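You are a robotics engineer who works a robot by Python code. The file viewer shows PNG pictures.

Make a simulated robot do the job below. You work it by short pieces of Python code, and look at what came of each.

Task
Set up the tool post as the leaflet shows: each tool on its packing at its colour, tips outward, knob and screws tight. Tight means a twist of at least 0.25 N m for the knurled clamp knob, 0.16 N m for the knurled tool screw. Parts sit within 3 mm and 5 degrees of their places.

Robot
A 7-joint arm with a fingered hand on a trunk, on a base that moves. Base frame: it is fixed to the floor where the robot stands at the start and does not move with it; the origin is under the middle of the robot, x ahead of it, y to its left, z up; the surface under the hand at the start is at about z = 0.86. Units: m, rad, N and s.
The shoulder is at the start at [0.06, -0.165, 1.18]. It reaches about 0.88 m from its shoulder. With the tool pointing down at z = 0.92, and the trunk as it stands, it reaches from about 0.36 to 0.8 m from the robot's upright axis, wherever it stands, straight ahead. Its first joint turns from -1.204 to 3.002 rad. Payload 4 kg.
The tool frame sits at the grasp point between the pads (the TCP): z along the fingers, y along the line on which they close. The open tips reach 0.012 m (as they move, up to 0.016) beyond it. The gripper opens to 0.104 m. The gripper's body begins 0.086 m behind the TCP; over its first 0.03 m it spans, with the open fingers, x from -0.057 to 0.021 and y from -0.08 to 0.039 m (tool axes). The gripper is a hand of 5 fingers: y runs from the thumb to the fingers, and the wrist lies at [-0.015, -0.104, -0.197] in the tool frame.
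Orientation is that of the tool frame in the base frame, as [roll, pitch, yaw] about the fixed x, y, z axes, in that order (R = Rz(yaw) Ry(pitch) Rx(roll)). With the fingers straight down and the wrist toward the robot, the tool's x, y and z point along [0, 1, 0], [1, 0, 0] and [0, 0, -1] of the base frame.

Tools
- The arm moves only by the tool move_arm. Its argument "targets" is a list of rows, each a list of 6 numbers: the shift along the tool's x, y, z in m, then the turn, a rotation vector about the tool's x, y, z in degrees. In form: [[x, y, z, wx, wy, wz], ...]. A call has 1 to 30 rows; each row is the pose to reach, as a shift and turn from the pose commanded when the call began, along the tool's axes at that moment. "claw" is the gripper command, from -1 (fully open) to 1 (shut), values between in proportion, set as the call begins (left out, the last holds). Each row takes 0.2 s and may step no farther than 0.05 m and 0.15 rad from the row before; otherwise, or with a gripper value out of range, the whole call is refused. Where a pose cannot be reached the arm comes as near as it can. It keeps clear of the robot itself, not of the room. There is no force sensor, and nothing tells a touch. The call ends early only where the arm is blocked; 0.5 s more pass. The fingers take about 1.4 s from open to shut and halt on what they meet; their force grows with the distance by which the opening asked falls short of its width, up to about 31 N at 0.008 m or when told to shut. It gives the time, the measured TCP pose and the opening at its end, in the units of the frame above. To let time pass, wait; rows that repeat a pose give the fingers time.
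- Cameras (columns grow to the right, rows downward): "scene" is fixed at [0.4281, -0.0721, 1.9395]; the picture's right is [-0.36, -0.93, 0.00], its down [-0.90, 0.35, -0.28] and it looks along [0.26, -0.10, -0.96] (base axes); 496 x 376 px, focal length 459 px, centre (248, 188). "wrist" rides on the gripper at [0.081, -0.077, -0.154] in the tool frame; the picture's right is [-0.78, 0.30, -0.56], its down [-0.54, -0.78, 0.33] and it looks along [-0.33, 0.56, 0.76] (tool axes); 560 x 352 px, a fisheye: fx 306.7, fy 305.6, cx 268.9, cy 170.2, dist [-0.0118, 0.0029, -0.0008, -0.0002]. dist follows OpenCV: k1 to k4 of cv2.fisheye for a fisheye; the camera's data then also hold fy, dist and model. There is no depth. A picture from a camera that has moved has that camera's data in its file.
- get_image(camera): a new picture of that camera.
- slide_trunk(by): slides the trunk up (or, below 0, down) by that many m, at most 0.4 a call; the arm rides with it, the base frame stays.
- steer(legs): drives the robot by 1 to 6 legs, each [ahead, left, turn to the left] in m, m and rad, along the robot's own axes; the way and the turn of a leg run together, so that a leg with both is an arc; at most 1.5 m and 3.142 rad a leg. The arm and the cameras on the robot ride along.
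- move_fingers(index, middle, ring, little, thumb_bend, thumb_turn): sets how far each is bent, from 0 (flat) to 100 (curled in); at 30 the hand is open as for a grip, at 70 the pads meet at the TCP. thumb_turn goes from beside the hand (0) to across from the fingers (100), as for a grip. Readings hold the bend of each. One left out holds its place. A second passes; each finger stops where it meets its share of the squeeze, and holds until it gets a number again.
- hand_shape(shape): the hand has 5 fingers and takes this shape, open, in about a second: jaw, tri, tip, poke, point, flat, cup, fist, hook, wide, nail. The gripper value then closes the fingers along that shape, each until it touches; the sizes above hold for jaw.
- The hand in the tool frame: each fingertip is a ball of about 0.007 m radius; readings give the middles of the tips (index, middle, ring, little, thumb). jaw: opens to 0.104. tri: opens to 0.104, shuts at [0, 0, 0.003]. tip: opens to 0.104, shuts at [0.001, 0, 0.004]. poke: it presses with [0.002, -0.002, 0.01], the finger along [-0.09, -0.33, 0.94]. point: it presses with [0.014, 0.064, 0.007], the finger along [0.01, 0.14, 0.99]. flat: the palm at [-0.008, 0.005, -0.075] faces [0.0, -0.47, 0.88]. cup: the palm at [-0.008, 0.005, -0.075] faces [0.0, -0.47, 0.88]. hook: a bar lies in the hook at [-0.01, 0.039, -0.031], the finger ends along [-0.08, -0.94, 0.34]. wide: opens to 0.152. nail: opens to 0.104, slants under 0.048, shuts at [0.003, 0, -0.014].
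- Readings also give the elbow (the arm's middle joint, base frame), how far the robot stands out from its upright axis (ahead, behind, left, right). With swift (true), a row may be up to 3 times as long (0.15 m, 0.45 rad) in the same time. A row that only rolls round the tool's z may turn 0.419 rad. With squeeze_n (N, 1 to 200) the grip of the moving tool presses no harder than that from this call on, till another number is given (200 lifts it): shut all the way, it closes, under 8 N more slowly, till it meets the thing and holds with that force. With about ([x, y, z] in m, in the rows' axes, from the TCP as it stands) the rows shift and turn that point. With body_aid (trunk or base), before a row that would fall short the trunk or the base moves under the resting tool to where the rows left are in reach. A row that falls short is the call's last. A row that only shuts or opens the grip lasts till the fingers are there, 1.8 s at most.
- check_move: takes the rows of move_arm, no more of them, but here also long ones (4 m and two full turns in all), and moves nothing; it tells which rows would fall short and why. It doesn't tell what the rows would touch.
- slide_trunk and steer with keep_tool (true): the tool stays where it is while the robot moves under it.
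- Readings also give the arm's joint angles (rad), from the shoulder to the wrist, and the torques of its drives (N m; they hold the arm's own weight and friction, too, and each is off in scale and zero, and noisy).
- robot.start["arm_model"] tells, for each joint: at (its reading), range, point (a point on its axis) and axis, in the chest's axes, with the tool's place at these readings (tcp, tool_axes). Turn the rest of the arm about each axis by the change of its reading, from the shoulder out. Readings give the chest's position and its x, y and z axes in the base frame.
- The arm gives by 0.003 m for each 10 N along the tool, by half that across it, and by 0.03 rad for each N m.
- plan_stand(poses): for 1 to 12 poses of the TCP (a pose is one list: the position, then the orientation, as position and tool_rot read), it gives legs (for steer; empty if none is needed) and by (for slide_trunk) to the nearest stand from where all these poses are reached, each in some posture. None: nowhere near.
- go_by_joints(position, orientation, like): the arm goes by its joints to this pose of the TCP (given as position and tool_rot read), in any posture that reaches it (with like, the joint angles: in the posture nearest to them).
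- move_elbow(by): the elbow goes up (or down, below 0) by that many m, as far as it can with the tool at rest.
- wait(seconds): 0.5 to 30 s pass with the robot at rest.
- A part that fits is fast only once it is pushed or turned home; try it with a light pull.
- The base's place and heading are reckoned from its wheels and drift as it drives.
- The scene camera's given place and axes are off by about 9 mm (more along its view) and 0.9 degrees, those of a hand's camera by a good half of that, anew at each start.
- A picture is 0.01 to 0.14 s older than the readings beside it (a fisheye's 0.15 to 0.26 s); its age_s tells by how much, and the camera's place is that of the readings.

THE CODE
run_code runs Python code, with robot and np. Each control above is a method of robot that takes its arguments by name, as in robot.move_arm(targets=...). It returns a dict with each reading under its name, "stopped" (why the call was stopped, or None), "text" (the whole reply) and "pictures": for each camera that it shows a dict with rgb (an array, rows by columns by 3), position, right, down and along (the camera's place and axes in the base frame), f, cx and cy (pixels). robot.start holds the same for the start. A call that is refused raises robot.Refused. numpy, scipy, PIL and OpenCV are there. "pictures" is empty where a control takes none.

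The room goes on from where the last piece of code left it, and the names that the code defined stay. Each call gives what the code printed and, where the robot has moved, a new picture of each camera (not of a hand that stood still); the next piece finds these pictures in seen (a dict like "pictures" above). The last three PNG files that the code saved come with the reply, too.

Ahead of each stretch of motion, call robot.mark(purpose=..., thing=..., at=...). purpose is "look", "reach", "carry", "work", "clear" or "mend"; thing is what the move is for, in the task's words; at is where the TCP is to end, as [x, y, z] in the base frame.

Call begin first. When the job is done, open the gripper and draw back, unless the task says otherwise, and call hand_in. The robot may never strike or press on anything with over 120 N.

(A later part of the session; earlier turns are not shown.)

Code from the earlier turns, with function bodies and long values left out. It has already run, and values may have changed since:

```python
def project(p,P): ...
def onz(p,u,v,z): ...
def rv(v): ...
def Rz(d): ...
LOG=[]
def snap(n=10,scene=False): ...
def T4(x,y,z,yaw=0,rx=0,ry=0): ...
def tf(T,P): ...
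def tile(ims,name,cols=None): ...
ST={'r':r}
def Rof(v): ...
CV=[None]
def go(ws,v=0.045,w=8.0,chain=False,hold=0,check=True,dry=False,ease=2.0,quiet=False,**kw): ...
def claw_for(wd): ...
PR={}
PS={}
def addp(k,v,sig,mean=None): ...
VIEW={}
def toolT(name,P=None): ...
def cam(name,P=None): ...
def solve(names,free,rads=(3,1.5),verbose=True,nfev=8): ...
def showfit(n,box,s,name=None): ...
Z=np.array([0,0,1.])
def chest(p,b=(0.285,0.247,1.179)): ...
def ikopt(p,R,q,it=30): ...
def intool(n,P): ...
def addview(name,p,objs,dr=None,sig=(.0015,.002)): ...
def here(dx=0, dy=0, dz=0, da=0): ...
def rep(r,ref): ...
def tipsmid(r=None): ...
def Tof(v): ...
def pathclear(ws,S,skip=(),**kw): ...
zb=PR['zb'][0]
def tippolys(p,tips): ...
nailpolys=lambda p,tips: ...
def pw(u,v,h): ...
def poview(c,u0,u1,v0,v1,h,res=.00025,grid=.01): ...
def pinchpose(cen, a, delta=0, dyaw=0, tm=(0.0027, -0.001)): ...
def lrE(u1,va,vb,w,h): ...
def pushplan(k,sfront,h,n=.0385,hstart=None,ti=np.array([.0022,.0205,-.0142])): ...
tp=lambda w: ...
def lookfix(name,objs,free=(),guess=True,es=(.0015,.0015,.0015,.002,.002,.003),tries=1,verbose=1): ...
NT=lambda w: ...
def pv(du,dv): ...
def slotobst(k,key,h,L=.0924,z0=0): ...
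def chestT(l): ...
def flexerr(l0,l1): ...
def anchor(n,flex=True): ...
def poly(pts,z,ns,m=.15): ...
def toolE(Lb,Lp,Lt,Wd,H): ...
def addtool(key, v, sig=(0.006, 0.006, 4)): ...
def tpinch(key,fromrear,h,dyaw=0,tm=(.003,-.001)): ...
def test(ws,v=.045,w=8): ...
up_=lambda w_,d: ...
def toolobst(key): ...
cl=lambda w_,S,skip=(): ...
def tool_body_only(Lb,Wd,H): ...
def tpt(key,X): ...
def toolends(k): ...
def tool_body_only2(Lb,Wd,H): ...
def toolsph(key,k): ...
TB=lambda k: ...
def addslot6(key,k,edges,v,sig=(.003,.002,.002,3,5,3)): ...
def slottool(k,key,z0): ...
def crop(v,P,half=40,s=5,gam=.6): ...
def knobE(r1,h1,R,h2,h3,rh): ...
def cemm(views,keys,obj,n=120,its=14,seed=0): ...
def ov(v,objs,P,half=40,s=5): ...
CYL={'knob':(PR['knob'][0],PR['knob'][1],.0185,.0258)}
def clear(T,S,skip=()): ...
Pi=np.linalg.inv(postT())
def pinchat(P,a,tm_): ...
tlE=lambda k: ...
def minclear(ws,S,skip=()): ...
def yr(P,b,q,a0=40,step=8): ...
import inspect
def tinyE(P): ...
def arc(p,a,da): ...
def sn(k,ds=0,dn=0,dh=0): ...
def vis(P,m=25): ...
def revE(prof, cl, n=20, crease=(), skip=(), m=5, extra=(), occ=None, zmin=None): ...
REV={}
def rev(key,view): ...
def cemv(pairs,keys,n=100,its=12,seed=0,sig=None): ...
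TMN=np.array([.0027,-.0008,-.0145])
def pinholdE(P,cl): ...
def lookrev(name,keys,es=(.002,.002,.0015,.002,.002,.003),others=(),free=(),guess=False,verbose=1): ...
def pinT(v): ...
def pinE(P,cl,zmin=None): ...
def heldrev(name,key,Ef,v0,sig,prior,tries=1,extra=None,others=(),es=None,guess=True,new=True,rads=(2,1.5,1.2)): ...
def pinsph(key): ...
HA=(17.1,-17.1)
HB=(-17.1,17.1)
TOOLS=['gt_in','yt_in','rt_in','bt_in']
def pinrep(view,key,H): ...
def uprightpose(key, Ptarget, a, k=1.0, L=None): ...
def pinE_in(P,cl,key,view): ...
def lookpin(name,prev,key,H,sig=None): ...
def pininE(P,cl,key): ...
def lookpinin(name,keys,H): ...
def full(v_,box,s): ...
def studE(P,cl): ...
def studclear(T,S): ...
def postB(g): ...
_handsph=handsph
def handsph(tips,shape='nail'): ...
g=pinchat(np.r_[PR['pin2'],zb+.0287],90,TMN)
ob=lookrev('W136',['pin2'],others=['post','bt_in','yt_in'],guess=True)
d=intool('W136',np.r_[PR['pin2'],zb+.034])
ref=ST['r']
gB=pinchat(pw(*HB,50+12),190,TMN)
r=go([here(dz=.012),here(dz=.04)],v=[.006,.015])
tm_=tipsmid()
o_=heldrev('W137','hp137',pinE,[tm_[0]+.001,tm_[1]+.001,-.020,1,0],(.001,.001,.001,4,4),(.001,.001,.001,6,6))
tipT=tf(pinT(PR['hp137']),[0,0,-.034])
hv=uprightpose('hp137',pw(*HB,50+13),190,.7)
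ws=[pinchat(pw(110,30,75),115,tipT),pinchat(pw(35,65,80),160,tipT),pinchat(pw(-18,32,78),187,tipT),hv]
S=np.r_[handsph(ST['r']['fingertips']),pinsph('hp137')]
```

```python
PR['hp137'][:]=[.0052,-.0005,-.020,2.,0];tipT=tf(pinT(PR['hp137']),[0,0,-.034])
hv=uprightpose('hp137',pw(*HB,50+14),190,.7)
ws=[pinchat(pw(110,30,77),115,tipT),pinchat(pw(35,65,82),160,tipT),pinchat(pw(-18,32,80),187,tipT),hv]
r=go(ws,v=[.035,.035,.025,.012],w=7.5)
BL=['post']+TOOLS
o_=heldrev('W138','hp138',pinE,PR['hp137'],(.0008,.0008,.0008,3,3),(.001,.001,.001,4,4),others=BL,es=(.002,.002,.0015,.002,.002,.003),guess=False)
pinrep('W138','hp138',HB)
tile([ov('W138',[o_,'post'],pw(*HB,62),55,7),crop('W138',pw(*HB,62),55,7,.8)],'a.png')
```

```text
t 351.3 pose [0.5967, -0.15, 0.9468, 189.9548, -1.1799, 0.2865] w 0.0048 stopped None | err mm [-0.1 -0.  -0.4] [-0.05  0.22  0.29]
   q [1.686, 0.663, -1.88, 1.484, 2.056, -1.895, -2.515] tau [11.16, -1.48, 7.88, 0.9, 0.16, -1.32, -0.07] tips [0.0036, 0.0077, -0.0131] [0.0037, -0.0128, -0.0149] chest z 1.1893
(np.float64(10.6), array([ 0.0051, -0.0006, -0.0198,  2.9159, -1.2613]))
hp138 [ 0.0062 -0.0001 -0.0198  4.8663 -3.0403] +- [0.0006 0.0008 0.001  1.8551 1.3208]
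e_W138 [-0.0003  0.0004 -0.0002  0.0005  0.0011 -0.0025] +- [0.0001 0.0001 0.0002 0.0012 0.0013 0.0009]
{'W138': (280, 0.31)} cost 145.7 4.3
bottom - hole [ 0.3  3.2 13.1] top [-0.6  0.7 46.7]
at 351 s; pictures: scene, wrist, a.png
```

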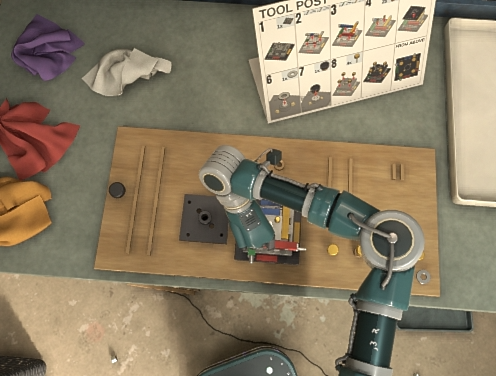

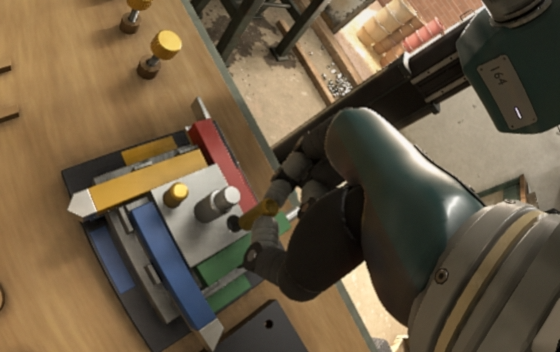

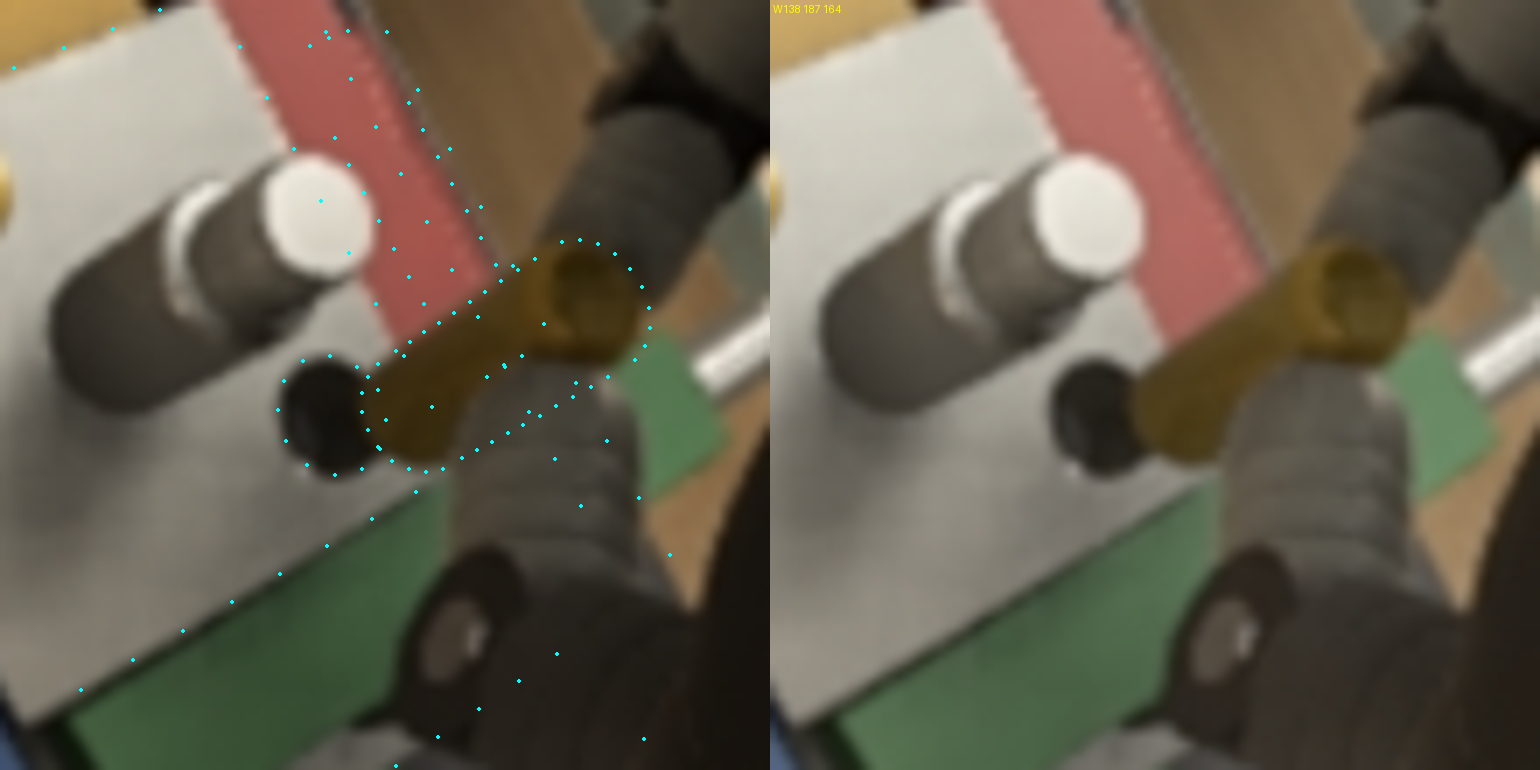

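```python
anchor('W138');ref=ST['r']
g=uprightpose('hp138',pw(*HB,50+3),190,.7);print(g,studclear(Tof(up_(g,-.02)),handsph(NT(.01))))
r=go([g],v=.004,w=1.2)
o_=heldrev('W139','hp139',pinE,PR['hp138'],(.0006,.0006,.0008,2,2),(.0007,.0007,.0007,2,2),others=BL,es=(.0015,.0015,.0015,.002,.002,.002))
dB=pinrep('W139','hp139',HB);rep(r,ref)
tile([ov('W139',[o_],pw(*HB,62),50,8),crop('W139',pw(*HB,62),50,8,.6)],'a.png')
```

```text
(array([ 0.5961, -0.1504,  0.9362]), 190, np.float64(-3.4064229716239383), np.float64(2.1282022364998014)) (np.float64(12.3), 15)
t 352.5 pose [0.5941, -0.1506, 0.937, 189.7878, -3.3559, 1.8918] w 0.004 stopped None | err mm [-2.  -0.2  0.8] [-0.21  0.05 -0.24]
   q [1.663, 0.637, -1.894, 1.454, 2.053, -1.915, -2.51] tau [21.15, -1.94, 6.18, 0.13, 0.33, -0.82, -0.14] tips [0.0072, 0.0072, -0.013] [0.0034, -0.0131, -0.0154] chest z 1.1878
(np.float64(8.3), array([ 0.0067, -0.0003, -0.0193,  5.6022, -1.3313]))
hp139 [ 0.007  -0.0003 -0.0193  5.6269  0.2668] +- [0.0005 0.0005 0.0007 1.1722 1.027 ]
e_W139 [ 0.0003  0.0001  0.0012  0.0013  0.003  -0.0024] +- [0.0001 0.0001 0.0002 0.0012 0.0014 0.0009]
{'W139': (271, 0.32)} cost 162.3 9.7
bottom - hole [ 1.2 -1.2  4. ] top [-0.7 -0.8 37.6]
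z 0.937 cmd 0.9362 F [-3.9 -1.7 -4.3] tips [0.0072, 0.0072, -0.013] [0.0034, -0.0131, -0.0154] w 0.004
at 353 s; pictures: scene, wrist, a.png
```

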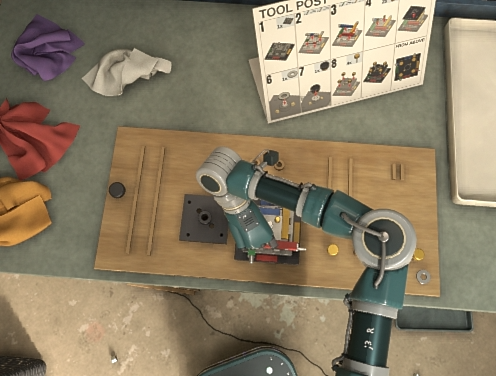

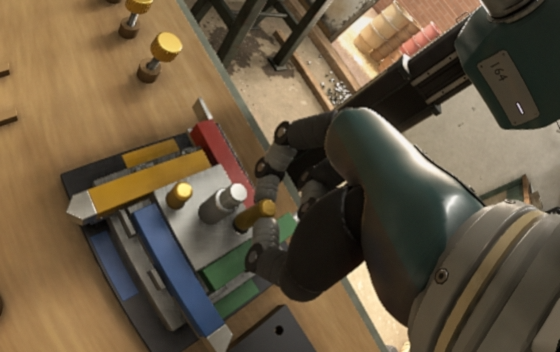

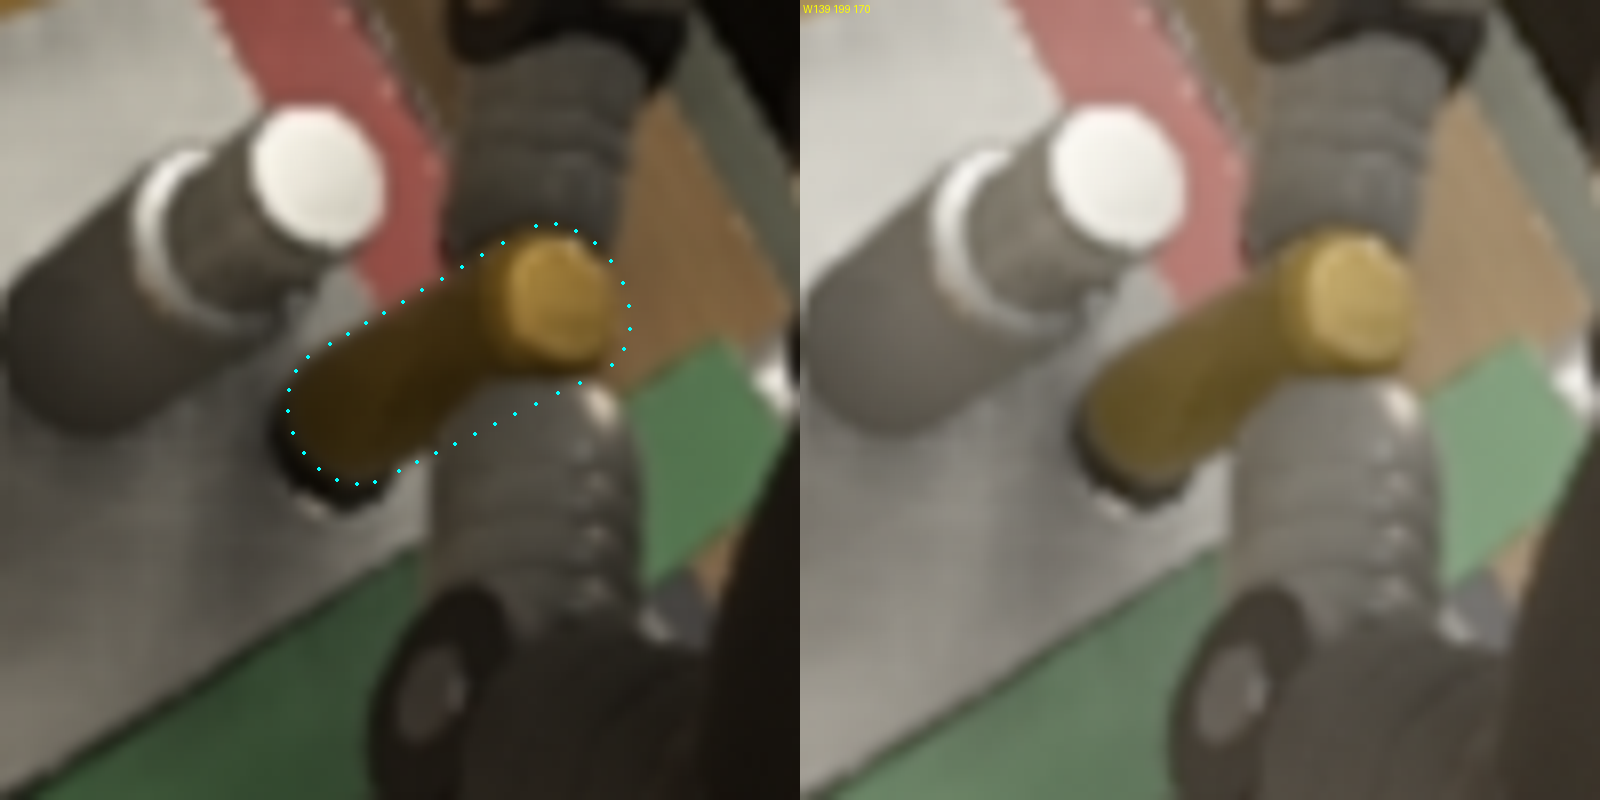

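```python
anchor('W139');ref=ST['r']
g=uprightpose('hp139',pw(*HB,50+1.5),190,.85);print(g)
r=go([g,up_(g,-.010)],v=[.002,.003],w=1.2);rep(r,ref)
lookpin('W140','hp139','hp140',HB,(.0006,.0006,.001,1.5,1.5))
```

```text
(array([ 0.5954, -0.1483,  0.9355]), 190, np.float64(-4.782854954969809), np.float64(-0.22676647224703553))
t 354.6 pose [0.5958, -0.1489, 0.9255, 189.9125, -4.7895, -0.2868] w 0.0 stopped None | err mm [ 0.4 -0.6  0. ] [-0.09 -0.01 -0.06]
   q [1.655, 0.625, -1.918, 1.415, 2.08, -1.904, -2.56] tau [20.93, -2.11, 5.58, 0.18, 0.33, -0.81, -0.09] tips [0.0041, 0.004, -0.0138] [0.0026, -0.0077, -0.0159] chest z 1.1863
z 0.9255 cmd 0.9255 F [0.6 0.3 1. ] tips [0.0041, 0.004, -0.0138] [0.0026, -0.0077, -0.0159] w 0.0
(np.float64(-1.1), array([ 0.007 , -0.0003, -0.0195,  5.4134,  0.3191]))
hp140 [ 0.007  -0.0003 -0.0193  5.6269  0.2668] +- [0.0007 0.0007 0.001  2.     2.    ]
e_W140 [ 0.0017 -0.001  -0.0001  0.003   0.0007 -0.001 ] +- [0.0001 0.0001 0.0001 0.0012 0.0014 0.0009]
{'W140': (218, 0.26)} cost 114.9 4.3
bottom - hole [ 1.   0.3 -8.4] top [ 0.6  0.1 25.3]
at 355 s; pictures: scene, wrist, a.png
```

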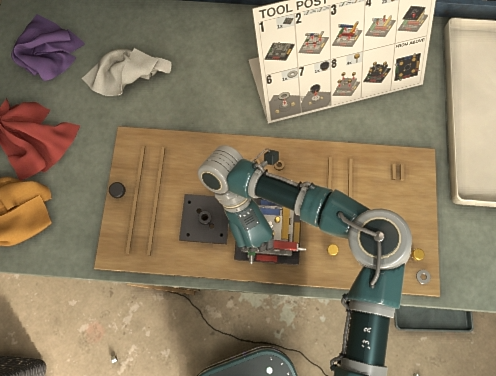

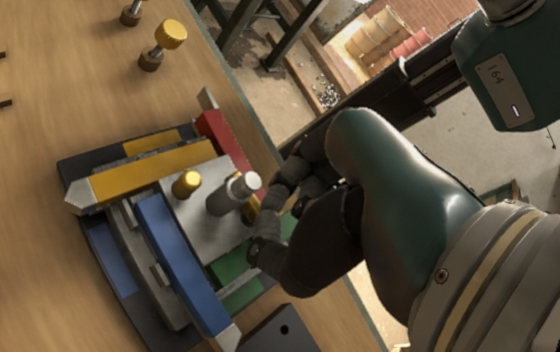

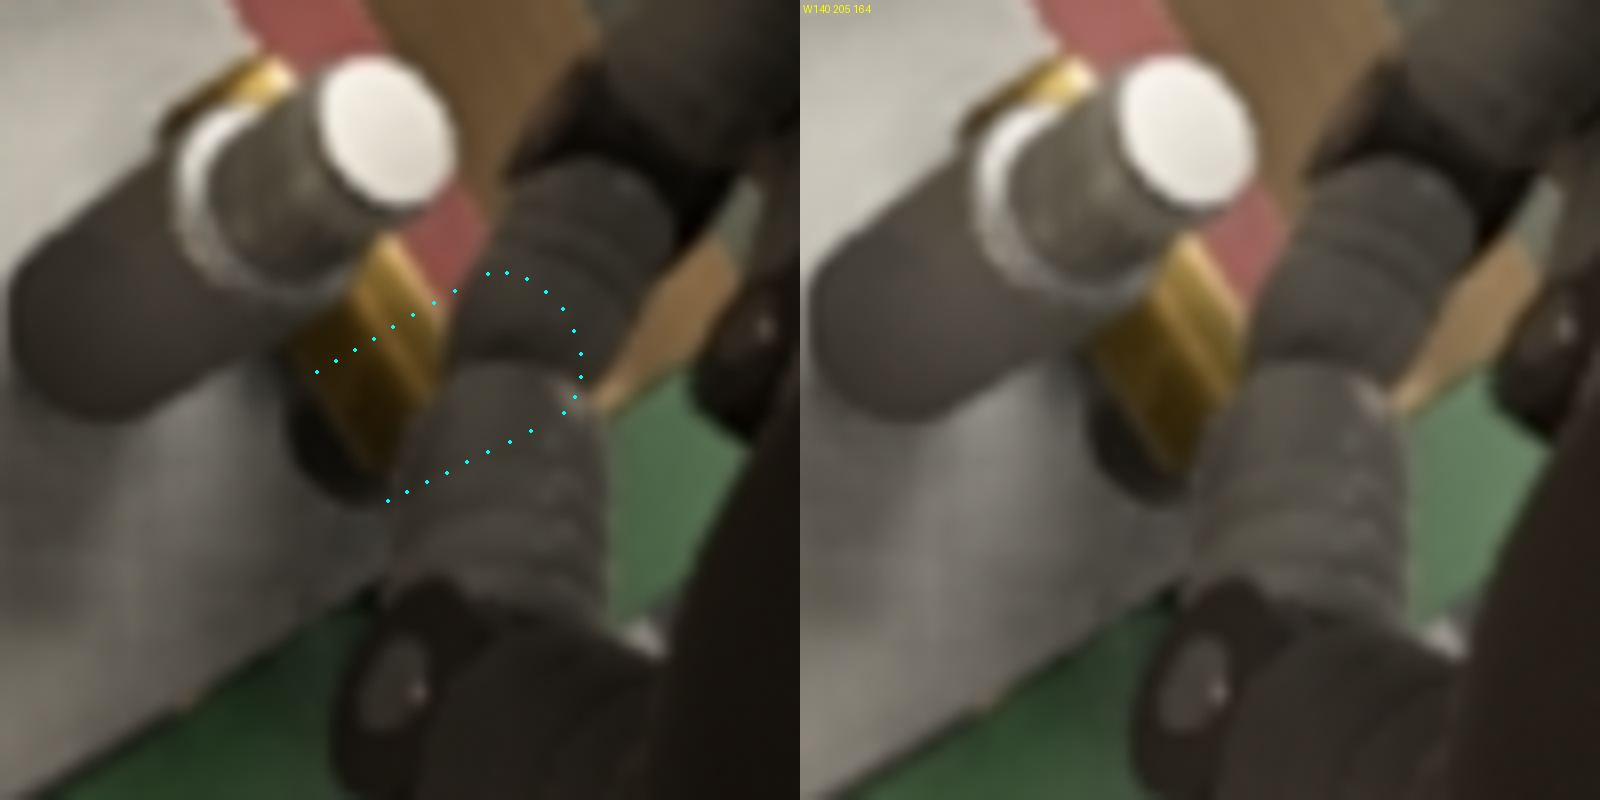

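```python
S10=snap(12,scene=True);addview('S10',S10,[])
addp('ply',[-.0145,.005,100,.056,0],[.004,.006,10,.001,3])
def plyT(P,v=None,key='ply'):
    u_,v_,a,h,pt=P[key];T=np.eye(4);T[:3,:3]=Rz(a)@rv(np.radians([0,90+pt,0]));T[:3,3]=[u_,v_,h];return T4(*P['post'][:2],P['zb'][0],P['post'][2])@T@T4(0,0,P['PNG'][1]/2,0)
REV['ply']=(plyT,lambda P,cl:pinE(P,cl))
c=cam('W140');uv=project(c,pw(*HB,58));u0,v0_=int(uv[0]-50),int(uv[1]-50)
for nm,(a,b),h in(('end top',(272,58),58),('end low',(158,132),54),('right sil a',(390,235),59),('right sil b',(440,315),59),('left sil a',(290,345),53),('left sil b',(372,470),53)):
    print(nm,(tf(Pi,onz(c,u0+a/8,v0_+b/8,zb+h/1000))*1000).round(1))
print(tf(Pi@toolT('W140'),np.array(ST['r']['fingertips']))*1000)
tile([crop('W140',pw(*HB,58),60,7,.5),crop('S10',pw(0,0,50),42,10,.8)],'a.png')
```

```text
end top [-22.5 -12.7  58. ]
end low [-11.7 -11.5  54. ]
right sil a [-23.4   4.5  59. ]
right sil b [-23.9  12.2  59. ]
left sil a [-13.7   8.4  53. ]
left sil b [-14.7  20.4  53. ]
[[-22.066   16.7915  70.1019]
 [-19.9621  32.9495 103.8447]
 [-26.9912  48.1538 111.8894]
 [-30.7596  59.184  117.9826]
 [-13.2872  24.8691  71.2144]]
at 355 s; pictures: a.png
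```

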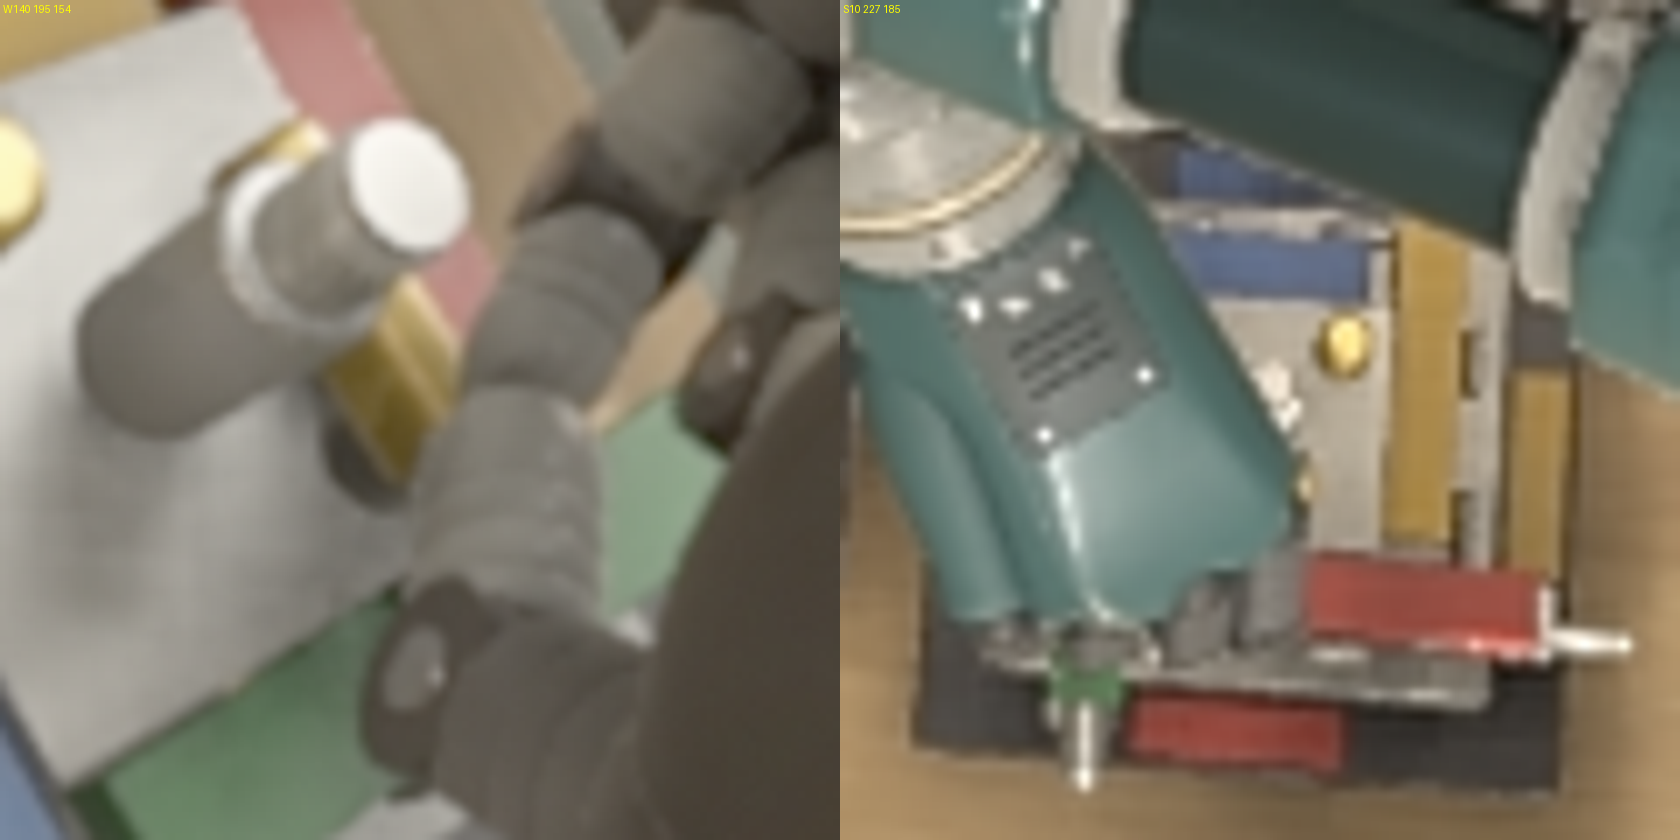

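```python
robot.mark(purpose='mend',thing='brass pin',at=[float(x) for x in CV[0][:3]+Z*.04])
v0=CV[0].copy()
r=go([(v0[:3]+Z*.004,*v0[3:]),(v0[:3]+Z*.03,v0[3],0,0),(v0[:3]+Z*.04+pv(0,14),170,0,0)],v=[.002,.012,.012],w=6)
lookfix('W141',BL,verbose=1)
tile([crop('W141',pw(*HB,55),60,7,.6),crop('W141',pw(*HB,55),120,4,.7)],'a.png')
```

```text
t 357.0 pose [0.601, -0.1373, 0.9664, 170.0182, -0.2058, 0.3438] w 0.0 stopped None | err mm [-0.4 -1.7  0.9] [ 0.02 -0.21  0.34]
   q [1.702, 0.702, -1.852, 1.45, 2.192, -1.808, -2.244] tau [20.23, -1.49, 6.63, 0.11, 0.5, -0.55, -0.12] tips [0.0043, 0.0036, -0.0146] [0.0032, -0.007, -0.015] chest z 1.1889
e_W141 [-0.0006 -0.002  -0.0019  0.0031 -0.001  -0.006 ] +- [0.0001 0.0001 0.0002 0.0014 0.0014 0.001 ]
{'W141': (259, 0.43)} cost 178.3 15.4
at 357 s; pictures: scene, wrist, a.png
```

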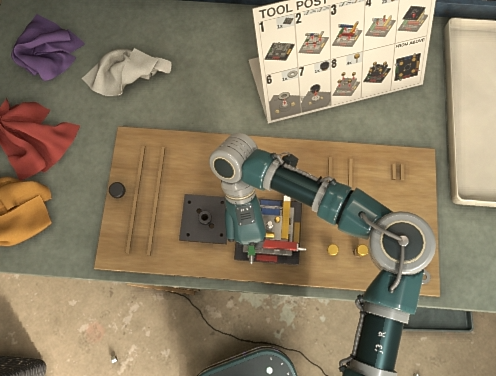

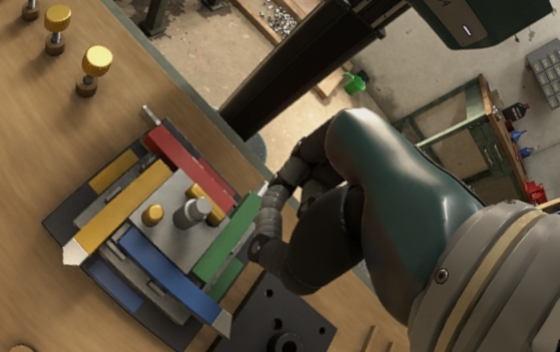

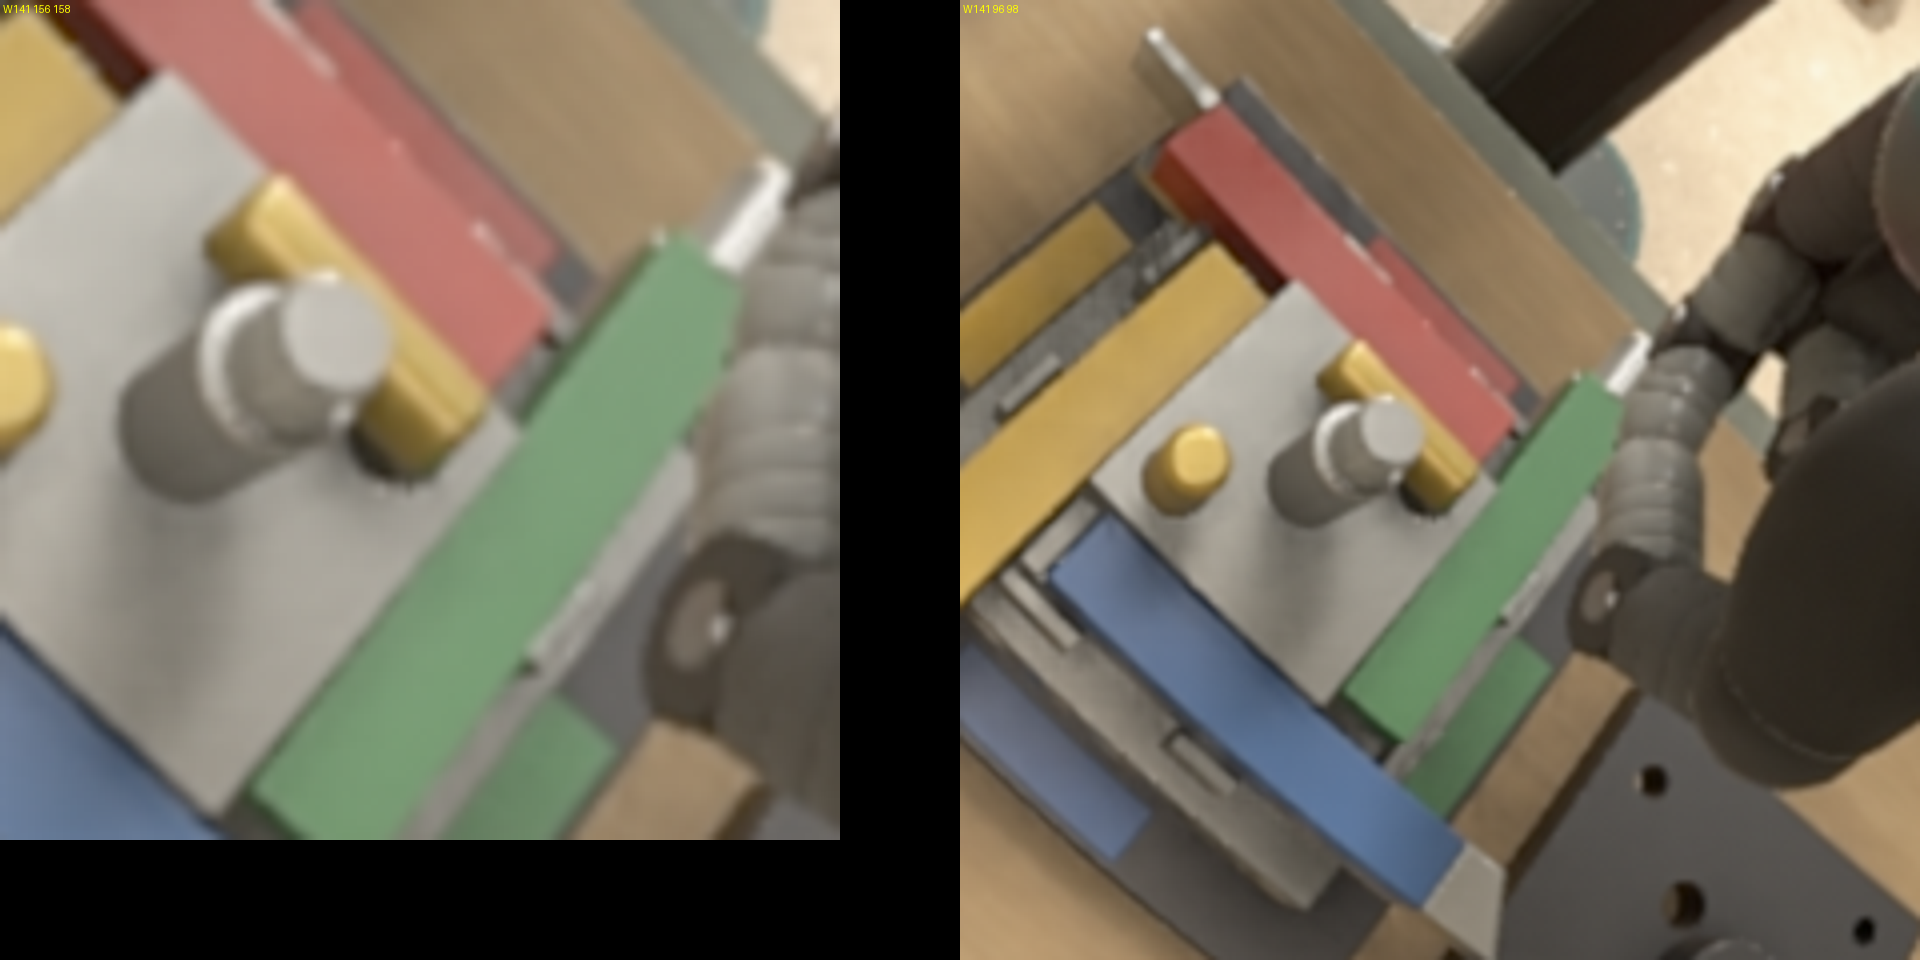

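```python
addp('ply',[-.0185,.0045,90,.056,0],[.002,.002,4,.0003,.5])
prs=[(v_,rev('ply',v_)) for v_ in('W141',)];print(cemv(prs,['ply'],n=80,its=10))
VIEW['W141']['objs']=BL+['ply@W141',rev('stud','W141'),rev('pinA','W141')];PS['ply']=(PR['ply'].copy(),PS['ply'][1]);PR['pinA'][2]=.017;PS['pinA']=(np.array([.0171,-.0171,.017]),np.array([.0003,.0003,.002]))
solve(['W141'],['ply','pinA'],(2,1.5,1.2))
print(tf(Pi@plyT(PR),[[0,0,0],[0,0,-.034]])*1000)
tile([ov('W141',['ply@W141','stud@W141','pinA@W141'],pw(0,0,55),50,8),ov('W140',[rev('ply','W140')],pw(-10,5,55),50,8)],'a.png')
print(robot.start['text'][:200]);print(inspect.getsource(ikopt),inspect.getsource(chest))
```

```text
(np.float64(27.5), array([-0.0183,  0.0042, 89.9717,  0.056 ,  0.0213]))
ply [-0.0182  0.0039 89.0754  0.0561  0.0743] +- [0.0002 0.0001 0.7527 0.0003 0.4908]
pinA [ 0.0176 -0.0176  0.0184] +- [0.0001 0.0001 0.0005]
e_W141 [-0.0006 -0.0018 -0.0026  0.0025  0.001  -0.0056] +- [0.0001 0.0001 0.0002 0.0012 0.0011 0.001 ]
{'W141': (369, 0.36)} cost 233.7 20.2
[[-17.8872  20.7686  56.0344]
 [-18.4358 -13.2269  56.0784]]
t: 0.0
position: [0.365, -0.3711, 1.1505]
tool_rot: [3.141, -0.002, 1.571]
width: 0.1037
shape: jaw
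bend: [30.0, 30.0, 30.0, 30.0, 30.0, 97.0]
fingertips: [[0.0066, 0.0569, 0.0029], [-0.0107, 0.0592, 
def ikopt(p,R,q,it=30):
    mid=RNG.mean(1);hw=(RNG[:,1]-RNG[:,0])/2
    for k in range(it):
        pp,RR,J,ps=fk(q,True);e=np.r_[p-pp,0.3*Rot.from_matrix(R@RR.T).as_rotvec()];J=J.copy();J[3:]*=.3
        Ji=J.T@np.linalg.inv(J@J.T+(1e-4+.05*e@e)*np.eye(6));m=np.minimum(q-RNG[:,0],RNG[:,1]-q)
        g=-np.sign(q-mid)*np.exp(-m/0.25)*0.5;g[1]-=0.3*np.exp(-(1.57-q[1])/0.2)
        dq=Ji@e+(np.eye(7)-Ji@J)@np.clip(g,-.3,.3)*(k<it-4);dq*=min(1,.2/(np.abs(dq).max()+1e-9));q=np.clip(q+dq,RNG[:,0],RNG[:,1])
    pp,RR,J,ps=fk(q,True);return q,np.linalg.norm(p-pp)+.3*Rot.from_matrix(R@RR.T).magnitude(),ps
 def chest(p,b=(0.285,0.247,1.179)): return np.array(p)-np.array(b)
at 357 s; pictures: a.png
```

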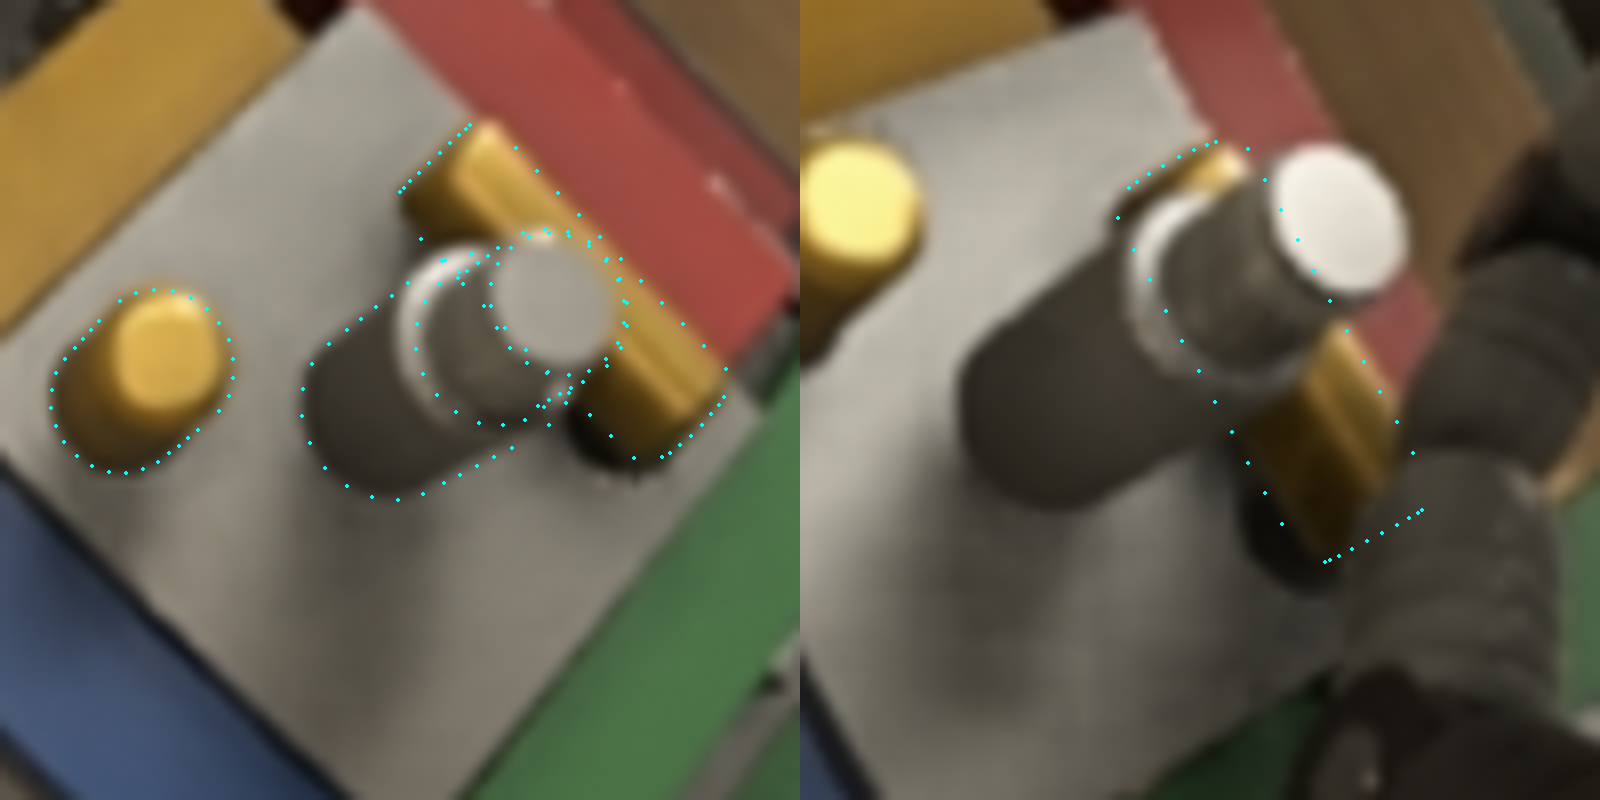

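```python
anchor('W141')
TMT=np.array([.001,0,.0035])
def posat(P,a,tx,ty,tm):
    v=np.r_[0,0,0,a,tx,ty];return (np.array(P)-Rof(v)@tm,a,tx,ty)
TT=lambda w:[[.002,w/2+.007,.004],0,0,0,[.0,-w/2-.008,.003]]
def tipsph(w):
    S=_handsph(TT(w),'tip');ex=[np.r_[np.array(a)*(1-u)+np.array(b)*u,.008] for x,dz in((-.009,0),(-.026,-.007),(-.038,-.013)) for a,b in(([x,.005,-.035+dz],[x,.032,-.037+dz]),([x,.005,-.035+dz],[x,-.003,-.058+dz])) for u in(0,.33,.66,1)]
    return np.r_[S,ex]
for a,ty in((155,35),(165,35),(165,25),(165,45),(-15,-50),(-15,-35)):
    g=posat(pw(-18,15,58),a,0,ty,TMT);print(a,ty,studclear(Tof(g),tipsph(.019)));cl(g,tipsph(.019))
    test([(CV[0][:3]+Z*.03,170),posat(pw(-18,35,100),a,0,ty,TMT),g])
for a in(20,35,50,65):
  for ty in(-55,-45):
    g=posat(pw(*HB,63),a,0,ty,TMT);print(a,ty,studclear(Tof(g),tipsph(.019)));cl(g,tipsph(.019))
    test([(CV[0][:3]+Z*.03,170),(CV[0][:3]+Z*.03,100),up_(g,.06),g])
```

```text
155 35 (np.float64(0.2), 15)
[(-0.1, 'post', 15), (6.9, 'rt', 0), (10.4, 'gt', 15)]
9 every row is in reach
fingertips at the last pose, as now bent (base frame): [[0.598, -0.149, 0.946], [0.617, -0.119, 0.976], [0.627, -0.103, 0.972], [0.634, -0.093, 0.969], [0.607, -0.152, 0.946]]
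165 35 (np.float64(3.2), 15)
[(-0.1, 'post', 15), (6.9, 'rt', 0), (8.5, 'gt', 15)]
9 every row is in reach
fingertips at the last pose, as now bent (base frame): [[0.596, -0.149, 0.946], [0.61, -0.116, 0.976], [0.617, -0.099, 0.972], [0.622, -0.087, 0.969], [0.606, -0.15, 0.946]]
165 25 (np.float64(3.2), 15)
[(0.1, 'post', 15), (6.7, 'rt', 0), (8.6, 'gt', 15)]
7 every row is in reach
fingertips at the last pose, as now bent (base frame): [[0.595, -0.152, 0.947], [0.608, -0.124, 0.983], [0.615, -0.107, 0.982], [0.62, -0.095, 0.981], [0.605, -0.153, 0.947]]
165 45 (np.float64(3.2), 15)
[(-0.3, 'post', 15), (7.1, 'rt', 0), (8.3, 'gt', 15)]
10 every row is in reach
fingertips at the last pose, as now bent (base frame): [[0.597, -0.146, 0.944], [0.612, -0.109, 0.968], [0.619, -0.093, 0.961], [0.624, -0.082, 0.956], [0.607, -0.148, 0.944]]
-15 -50 (np.float64(3.3), 0)
[(-0.0, 'post', 0), (6.8, 'rt', 15), (9.3, 'gt', 1)]
28 every row is in reach
fingertips at the last pose, as now bent (base frame): [[0.604, -0.143, 0.939], [0.606, -0.116, 0.977], [0.603, -0.121, 0.994], [0.6, -0.124, 1.007], [0.594, -0.14, 0.94]]
-15 -35 (np.float64(3.6), 0)
[(0.1, 'post', 0), (6.7, 'rt', 15), (9.2, 'gt', 0)]
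28 every row is in reach
fingertips at the last pose, as now bent (base frame): [[0.603, -0.146, 0.942], [0.603, -0.129, 0.986], [0.598, -0.138, 1.002], [0.594, -0.144, 1.013], [0.594, -0.143, 0.944]]
20 -55 (np.float64(13.7), 15)
[(5.0, 'post', 0), (10.6, 'gt', 0), (11.8, 'rt', 15)]
25 every row is in reach
fingertips at the last pose, as now bent (base frame): [[0.596, -0.139, 0.942], [0.581, -0.113, 0.978], [0.581, -0.117, 0.996], [0.58, -0.12, 1.009], [0.587, -0.142, 0.944]]
20 -45 (np.float64(13.5), 15)
[(5.0, 'post', 0), (10.7, 'gt', 0), (11.8, 'rt', 15)]
25 every row is in reach
fingertips at the last pose, as now bent (base frame): [[0.597, -0.141, 0.945], [0.584, -0.12, 0.985], [0.585, -0.128, 1.002], [0.584, -0.133, 1.014], [0.587, -0.144, 0.946]]
35 -55 (np.float64(9.7), 15)
[(5.4, 'post', 0), (10.6, 'gt', 0), (11.9, 'rt', 15)]
24 every row is in reach
fingertips at the last pose, as now bent (base frame): [[0.592, -0.14, 0.942], [0.571, -0.119, 0.978], [0.571, -0.123, 0.996], [0.571, -0.127, 1.009], [0.584, -0.146, 0.944]]
35 -45 (np.float64(9.5), 15)
[(5.4, 'post', 0), (10.7, 'gt', 0), (11.9, 'rt', 15)]
23 every row is in reach
fingertips at the last pose, as now bent (base frame): [[0.593, -0.142, 0.945], [0.576, -0.125, 0.985], [0.578, -0.132, 1.002], [0.579, -0.138, 1.014], [0.585, -0.147, 0.946]]
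50 -55 (np.float64(5.4), 15)
[(5.9, 'post', 0), (10.6, 'gt', 0), (12.8, 'rt', 15)]
23 every row is in reach
fingertips at the last pose, as now bent (base frame): [[0.589, -0.143, 0.942], [0.562, -0.127, 0.978], [0.564, -0.131, 0.996], [0.565, -0.135, 1.008], [0.582, -0.15, 0.944]]
50 -45 (np.float64(5.2), 15)
[(5.9, 'post', 0), (10.7, 'gt', 0), (12.8, 'rt', 15)]
22 every row is in reach
fingertips at the last pose, as now bent (base frame): [[0.59, -0.144, 0.945], [0.569, -0.132, 0.985], [0.573, -0.139, 1.002], [0.575, -0.143, 1.014], [0.583, -0.151, 0.946]]
65 -55 (np.float64(0.9), 15)
[(1.9, 'post', 15), (10.6, 'gt', 0), (14.5, 'rt', 15)]
21 every row is in reach
fingertips at the last pose, as now bent (base frame): [[0.586, -0.146, 0.942], [0.556, -0.137, 0.978], [0.559, -0.141, 0.996], [0.561, -0.144, 1.008], [0.581, -0.155, 0.944]]
65 -45 (np.float64(0.7), 15)
[(1.7, 'post', 15), (10.7, 'gt', 0), (14.6, 'rt', 15)]
20 every row is in reach
fingertips at the last pose, as now bent (base frame): [[0.587, -0.146, 0.945], [0.564, -0.141, 0.985], [0.569, -0.146, 1.002], [0.573, -0.15, 1.014], [0.583, -0.156, 0.946]]
at 357 s; pictures: scene, wrist
```

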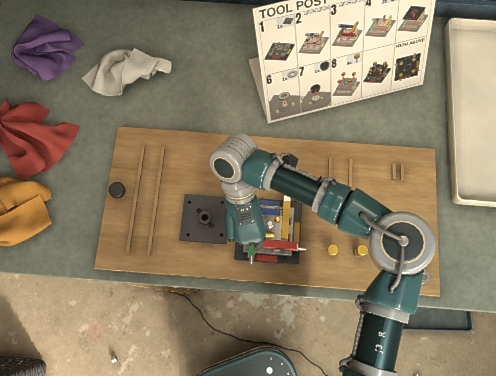

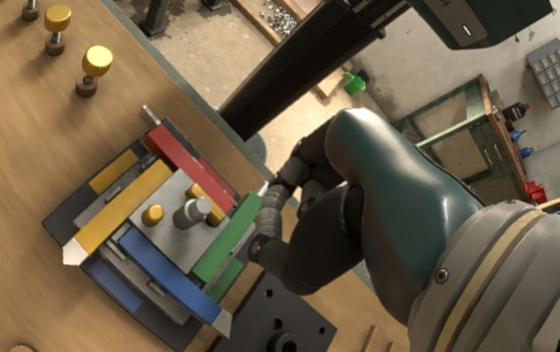

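```python
gp_=posat(pw(-18.2,14.8,58.3),164,0,50,TMT)
for w_ in(.012,.019): print(studclear(Tof(gp_),tipsph(w_)));cl(gp_,tipsph(w_))
print(clear(Tof(gp_),tipsph(.019))[:6])
hv=posat(pw(-19.5,26,76),164,0,50,TMT)
robot.mark(purpose='mend',thing='brass pin',at=[float(x) for x in gp_[0]])
r=robot.hand_shape(shape='tip');ST['r']=r;LOG.append({k:v for k,v in r.items() if k!='pictures'});print(r['fingertips'])
ws=[posat(pw(-21,38,100),167,0,25,TMT),hv];pathclear(ws,tipsph(.05));pathclear(ws,tipsph(.019))
r=go(ws,v=.015,w=7,claw=claw_for(.019),squeeze_n=200)
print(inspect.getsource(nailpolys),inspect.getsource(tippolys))
lookfix('W142',BL,verbose=1,es=(.003,.003,.003,.002,.002,.003),guess=False)
VIEW['W142']['objs']=BL+[rev(k_,'W142') for k_ in('ply','stud','pinA')];solve(['W142'],['ply'],(2,1.5,1.2))
print(tf(Pi@toolT('W142'),np.array(ST['r']['fingertips'])[[0,4]])*1000)
showfit('W142',(80,40,380,320),5,'a.png')
```

```text
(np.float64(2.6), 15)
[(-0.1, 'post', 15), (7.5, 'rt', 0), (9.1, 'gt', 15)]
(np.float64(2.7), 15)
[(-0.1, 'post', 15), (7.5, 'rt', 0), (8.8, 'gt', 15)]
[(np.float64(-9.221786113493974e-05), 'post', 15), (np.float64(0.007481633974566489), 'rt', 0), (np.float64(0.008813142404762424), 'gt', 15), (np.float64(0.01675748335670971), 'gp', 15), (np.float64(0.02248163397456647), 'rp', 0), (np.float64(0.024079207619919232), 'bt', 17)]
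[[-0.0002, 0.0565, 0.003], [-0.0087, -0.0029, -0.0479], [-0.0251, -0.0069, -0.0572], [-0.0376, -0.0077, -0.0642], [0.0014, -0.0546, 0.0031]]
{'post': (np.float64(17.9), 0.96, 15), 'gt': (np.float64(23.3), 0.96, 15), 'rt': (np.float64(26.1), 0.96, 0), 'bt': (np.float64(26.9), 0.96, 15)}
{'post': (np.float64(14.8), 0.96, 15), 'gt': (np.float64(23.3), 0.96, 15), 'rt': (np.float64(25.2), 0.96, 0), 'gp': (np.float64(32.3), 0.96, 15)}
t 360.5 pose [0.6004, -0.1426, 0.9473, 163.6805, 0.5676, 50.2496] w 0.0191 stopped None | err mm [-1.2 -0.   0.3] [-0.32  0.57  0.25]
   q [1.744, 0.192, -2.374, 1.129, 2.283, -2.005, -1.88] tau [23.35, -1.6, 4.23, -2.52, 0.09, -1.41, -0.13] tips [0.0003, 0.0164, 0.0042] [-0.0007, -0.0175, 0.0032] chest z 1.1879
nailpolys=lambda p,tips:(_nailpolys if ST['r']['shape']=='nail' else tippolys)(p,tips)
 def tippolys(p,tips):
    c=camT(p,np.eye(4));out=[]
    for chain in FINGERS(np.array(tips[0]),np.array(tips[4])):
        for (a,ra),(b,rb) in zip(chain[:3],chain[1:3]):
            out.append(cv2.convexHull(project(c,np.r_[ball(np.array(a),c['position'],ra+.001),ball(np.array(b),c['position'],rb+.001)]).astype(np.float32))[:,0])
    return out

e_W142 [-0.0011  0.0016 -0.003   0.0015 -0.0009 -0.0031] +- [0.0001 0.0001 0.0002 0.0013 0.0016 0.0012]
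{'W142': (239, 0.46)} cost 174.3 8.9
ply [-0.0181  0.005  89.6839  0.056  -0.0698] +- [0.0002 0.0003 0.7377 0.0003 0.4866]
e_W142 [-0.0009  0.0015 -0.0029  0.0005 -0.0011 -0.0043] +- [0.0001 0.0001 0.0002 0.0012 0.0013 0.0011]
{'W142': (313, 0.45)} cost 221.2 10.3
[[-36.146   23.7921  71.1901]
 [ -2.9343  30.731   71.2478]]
at 361 s; pictures: scene, wrist, a.png
```

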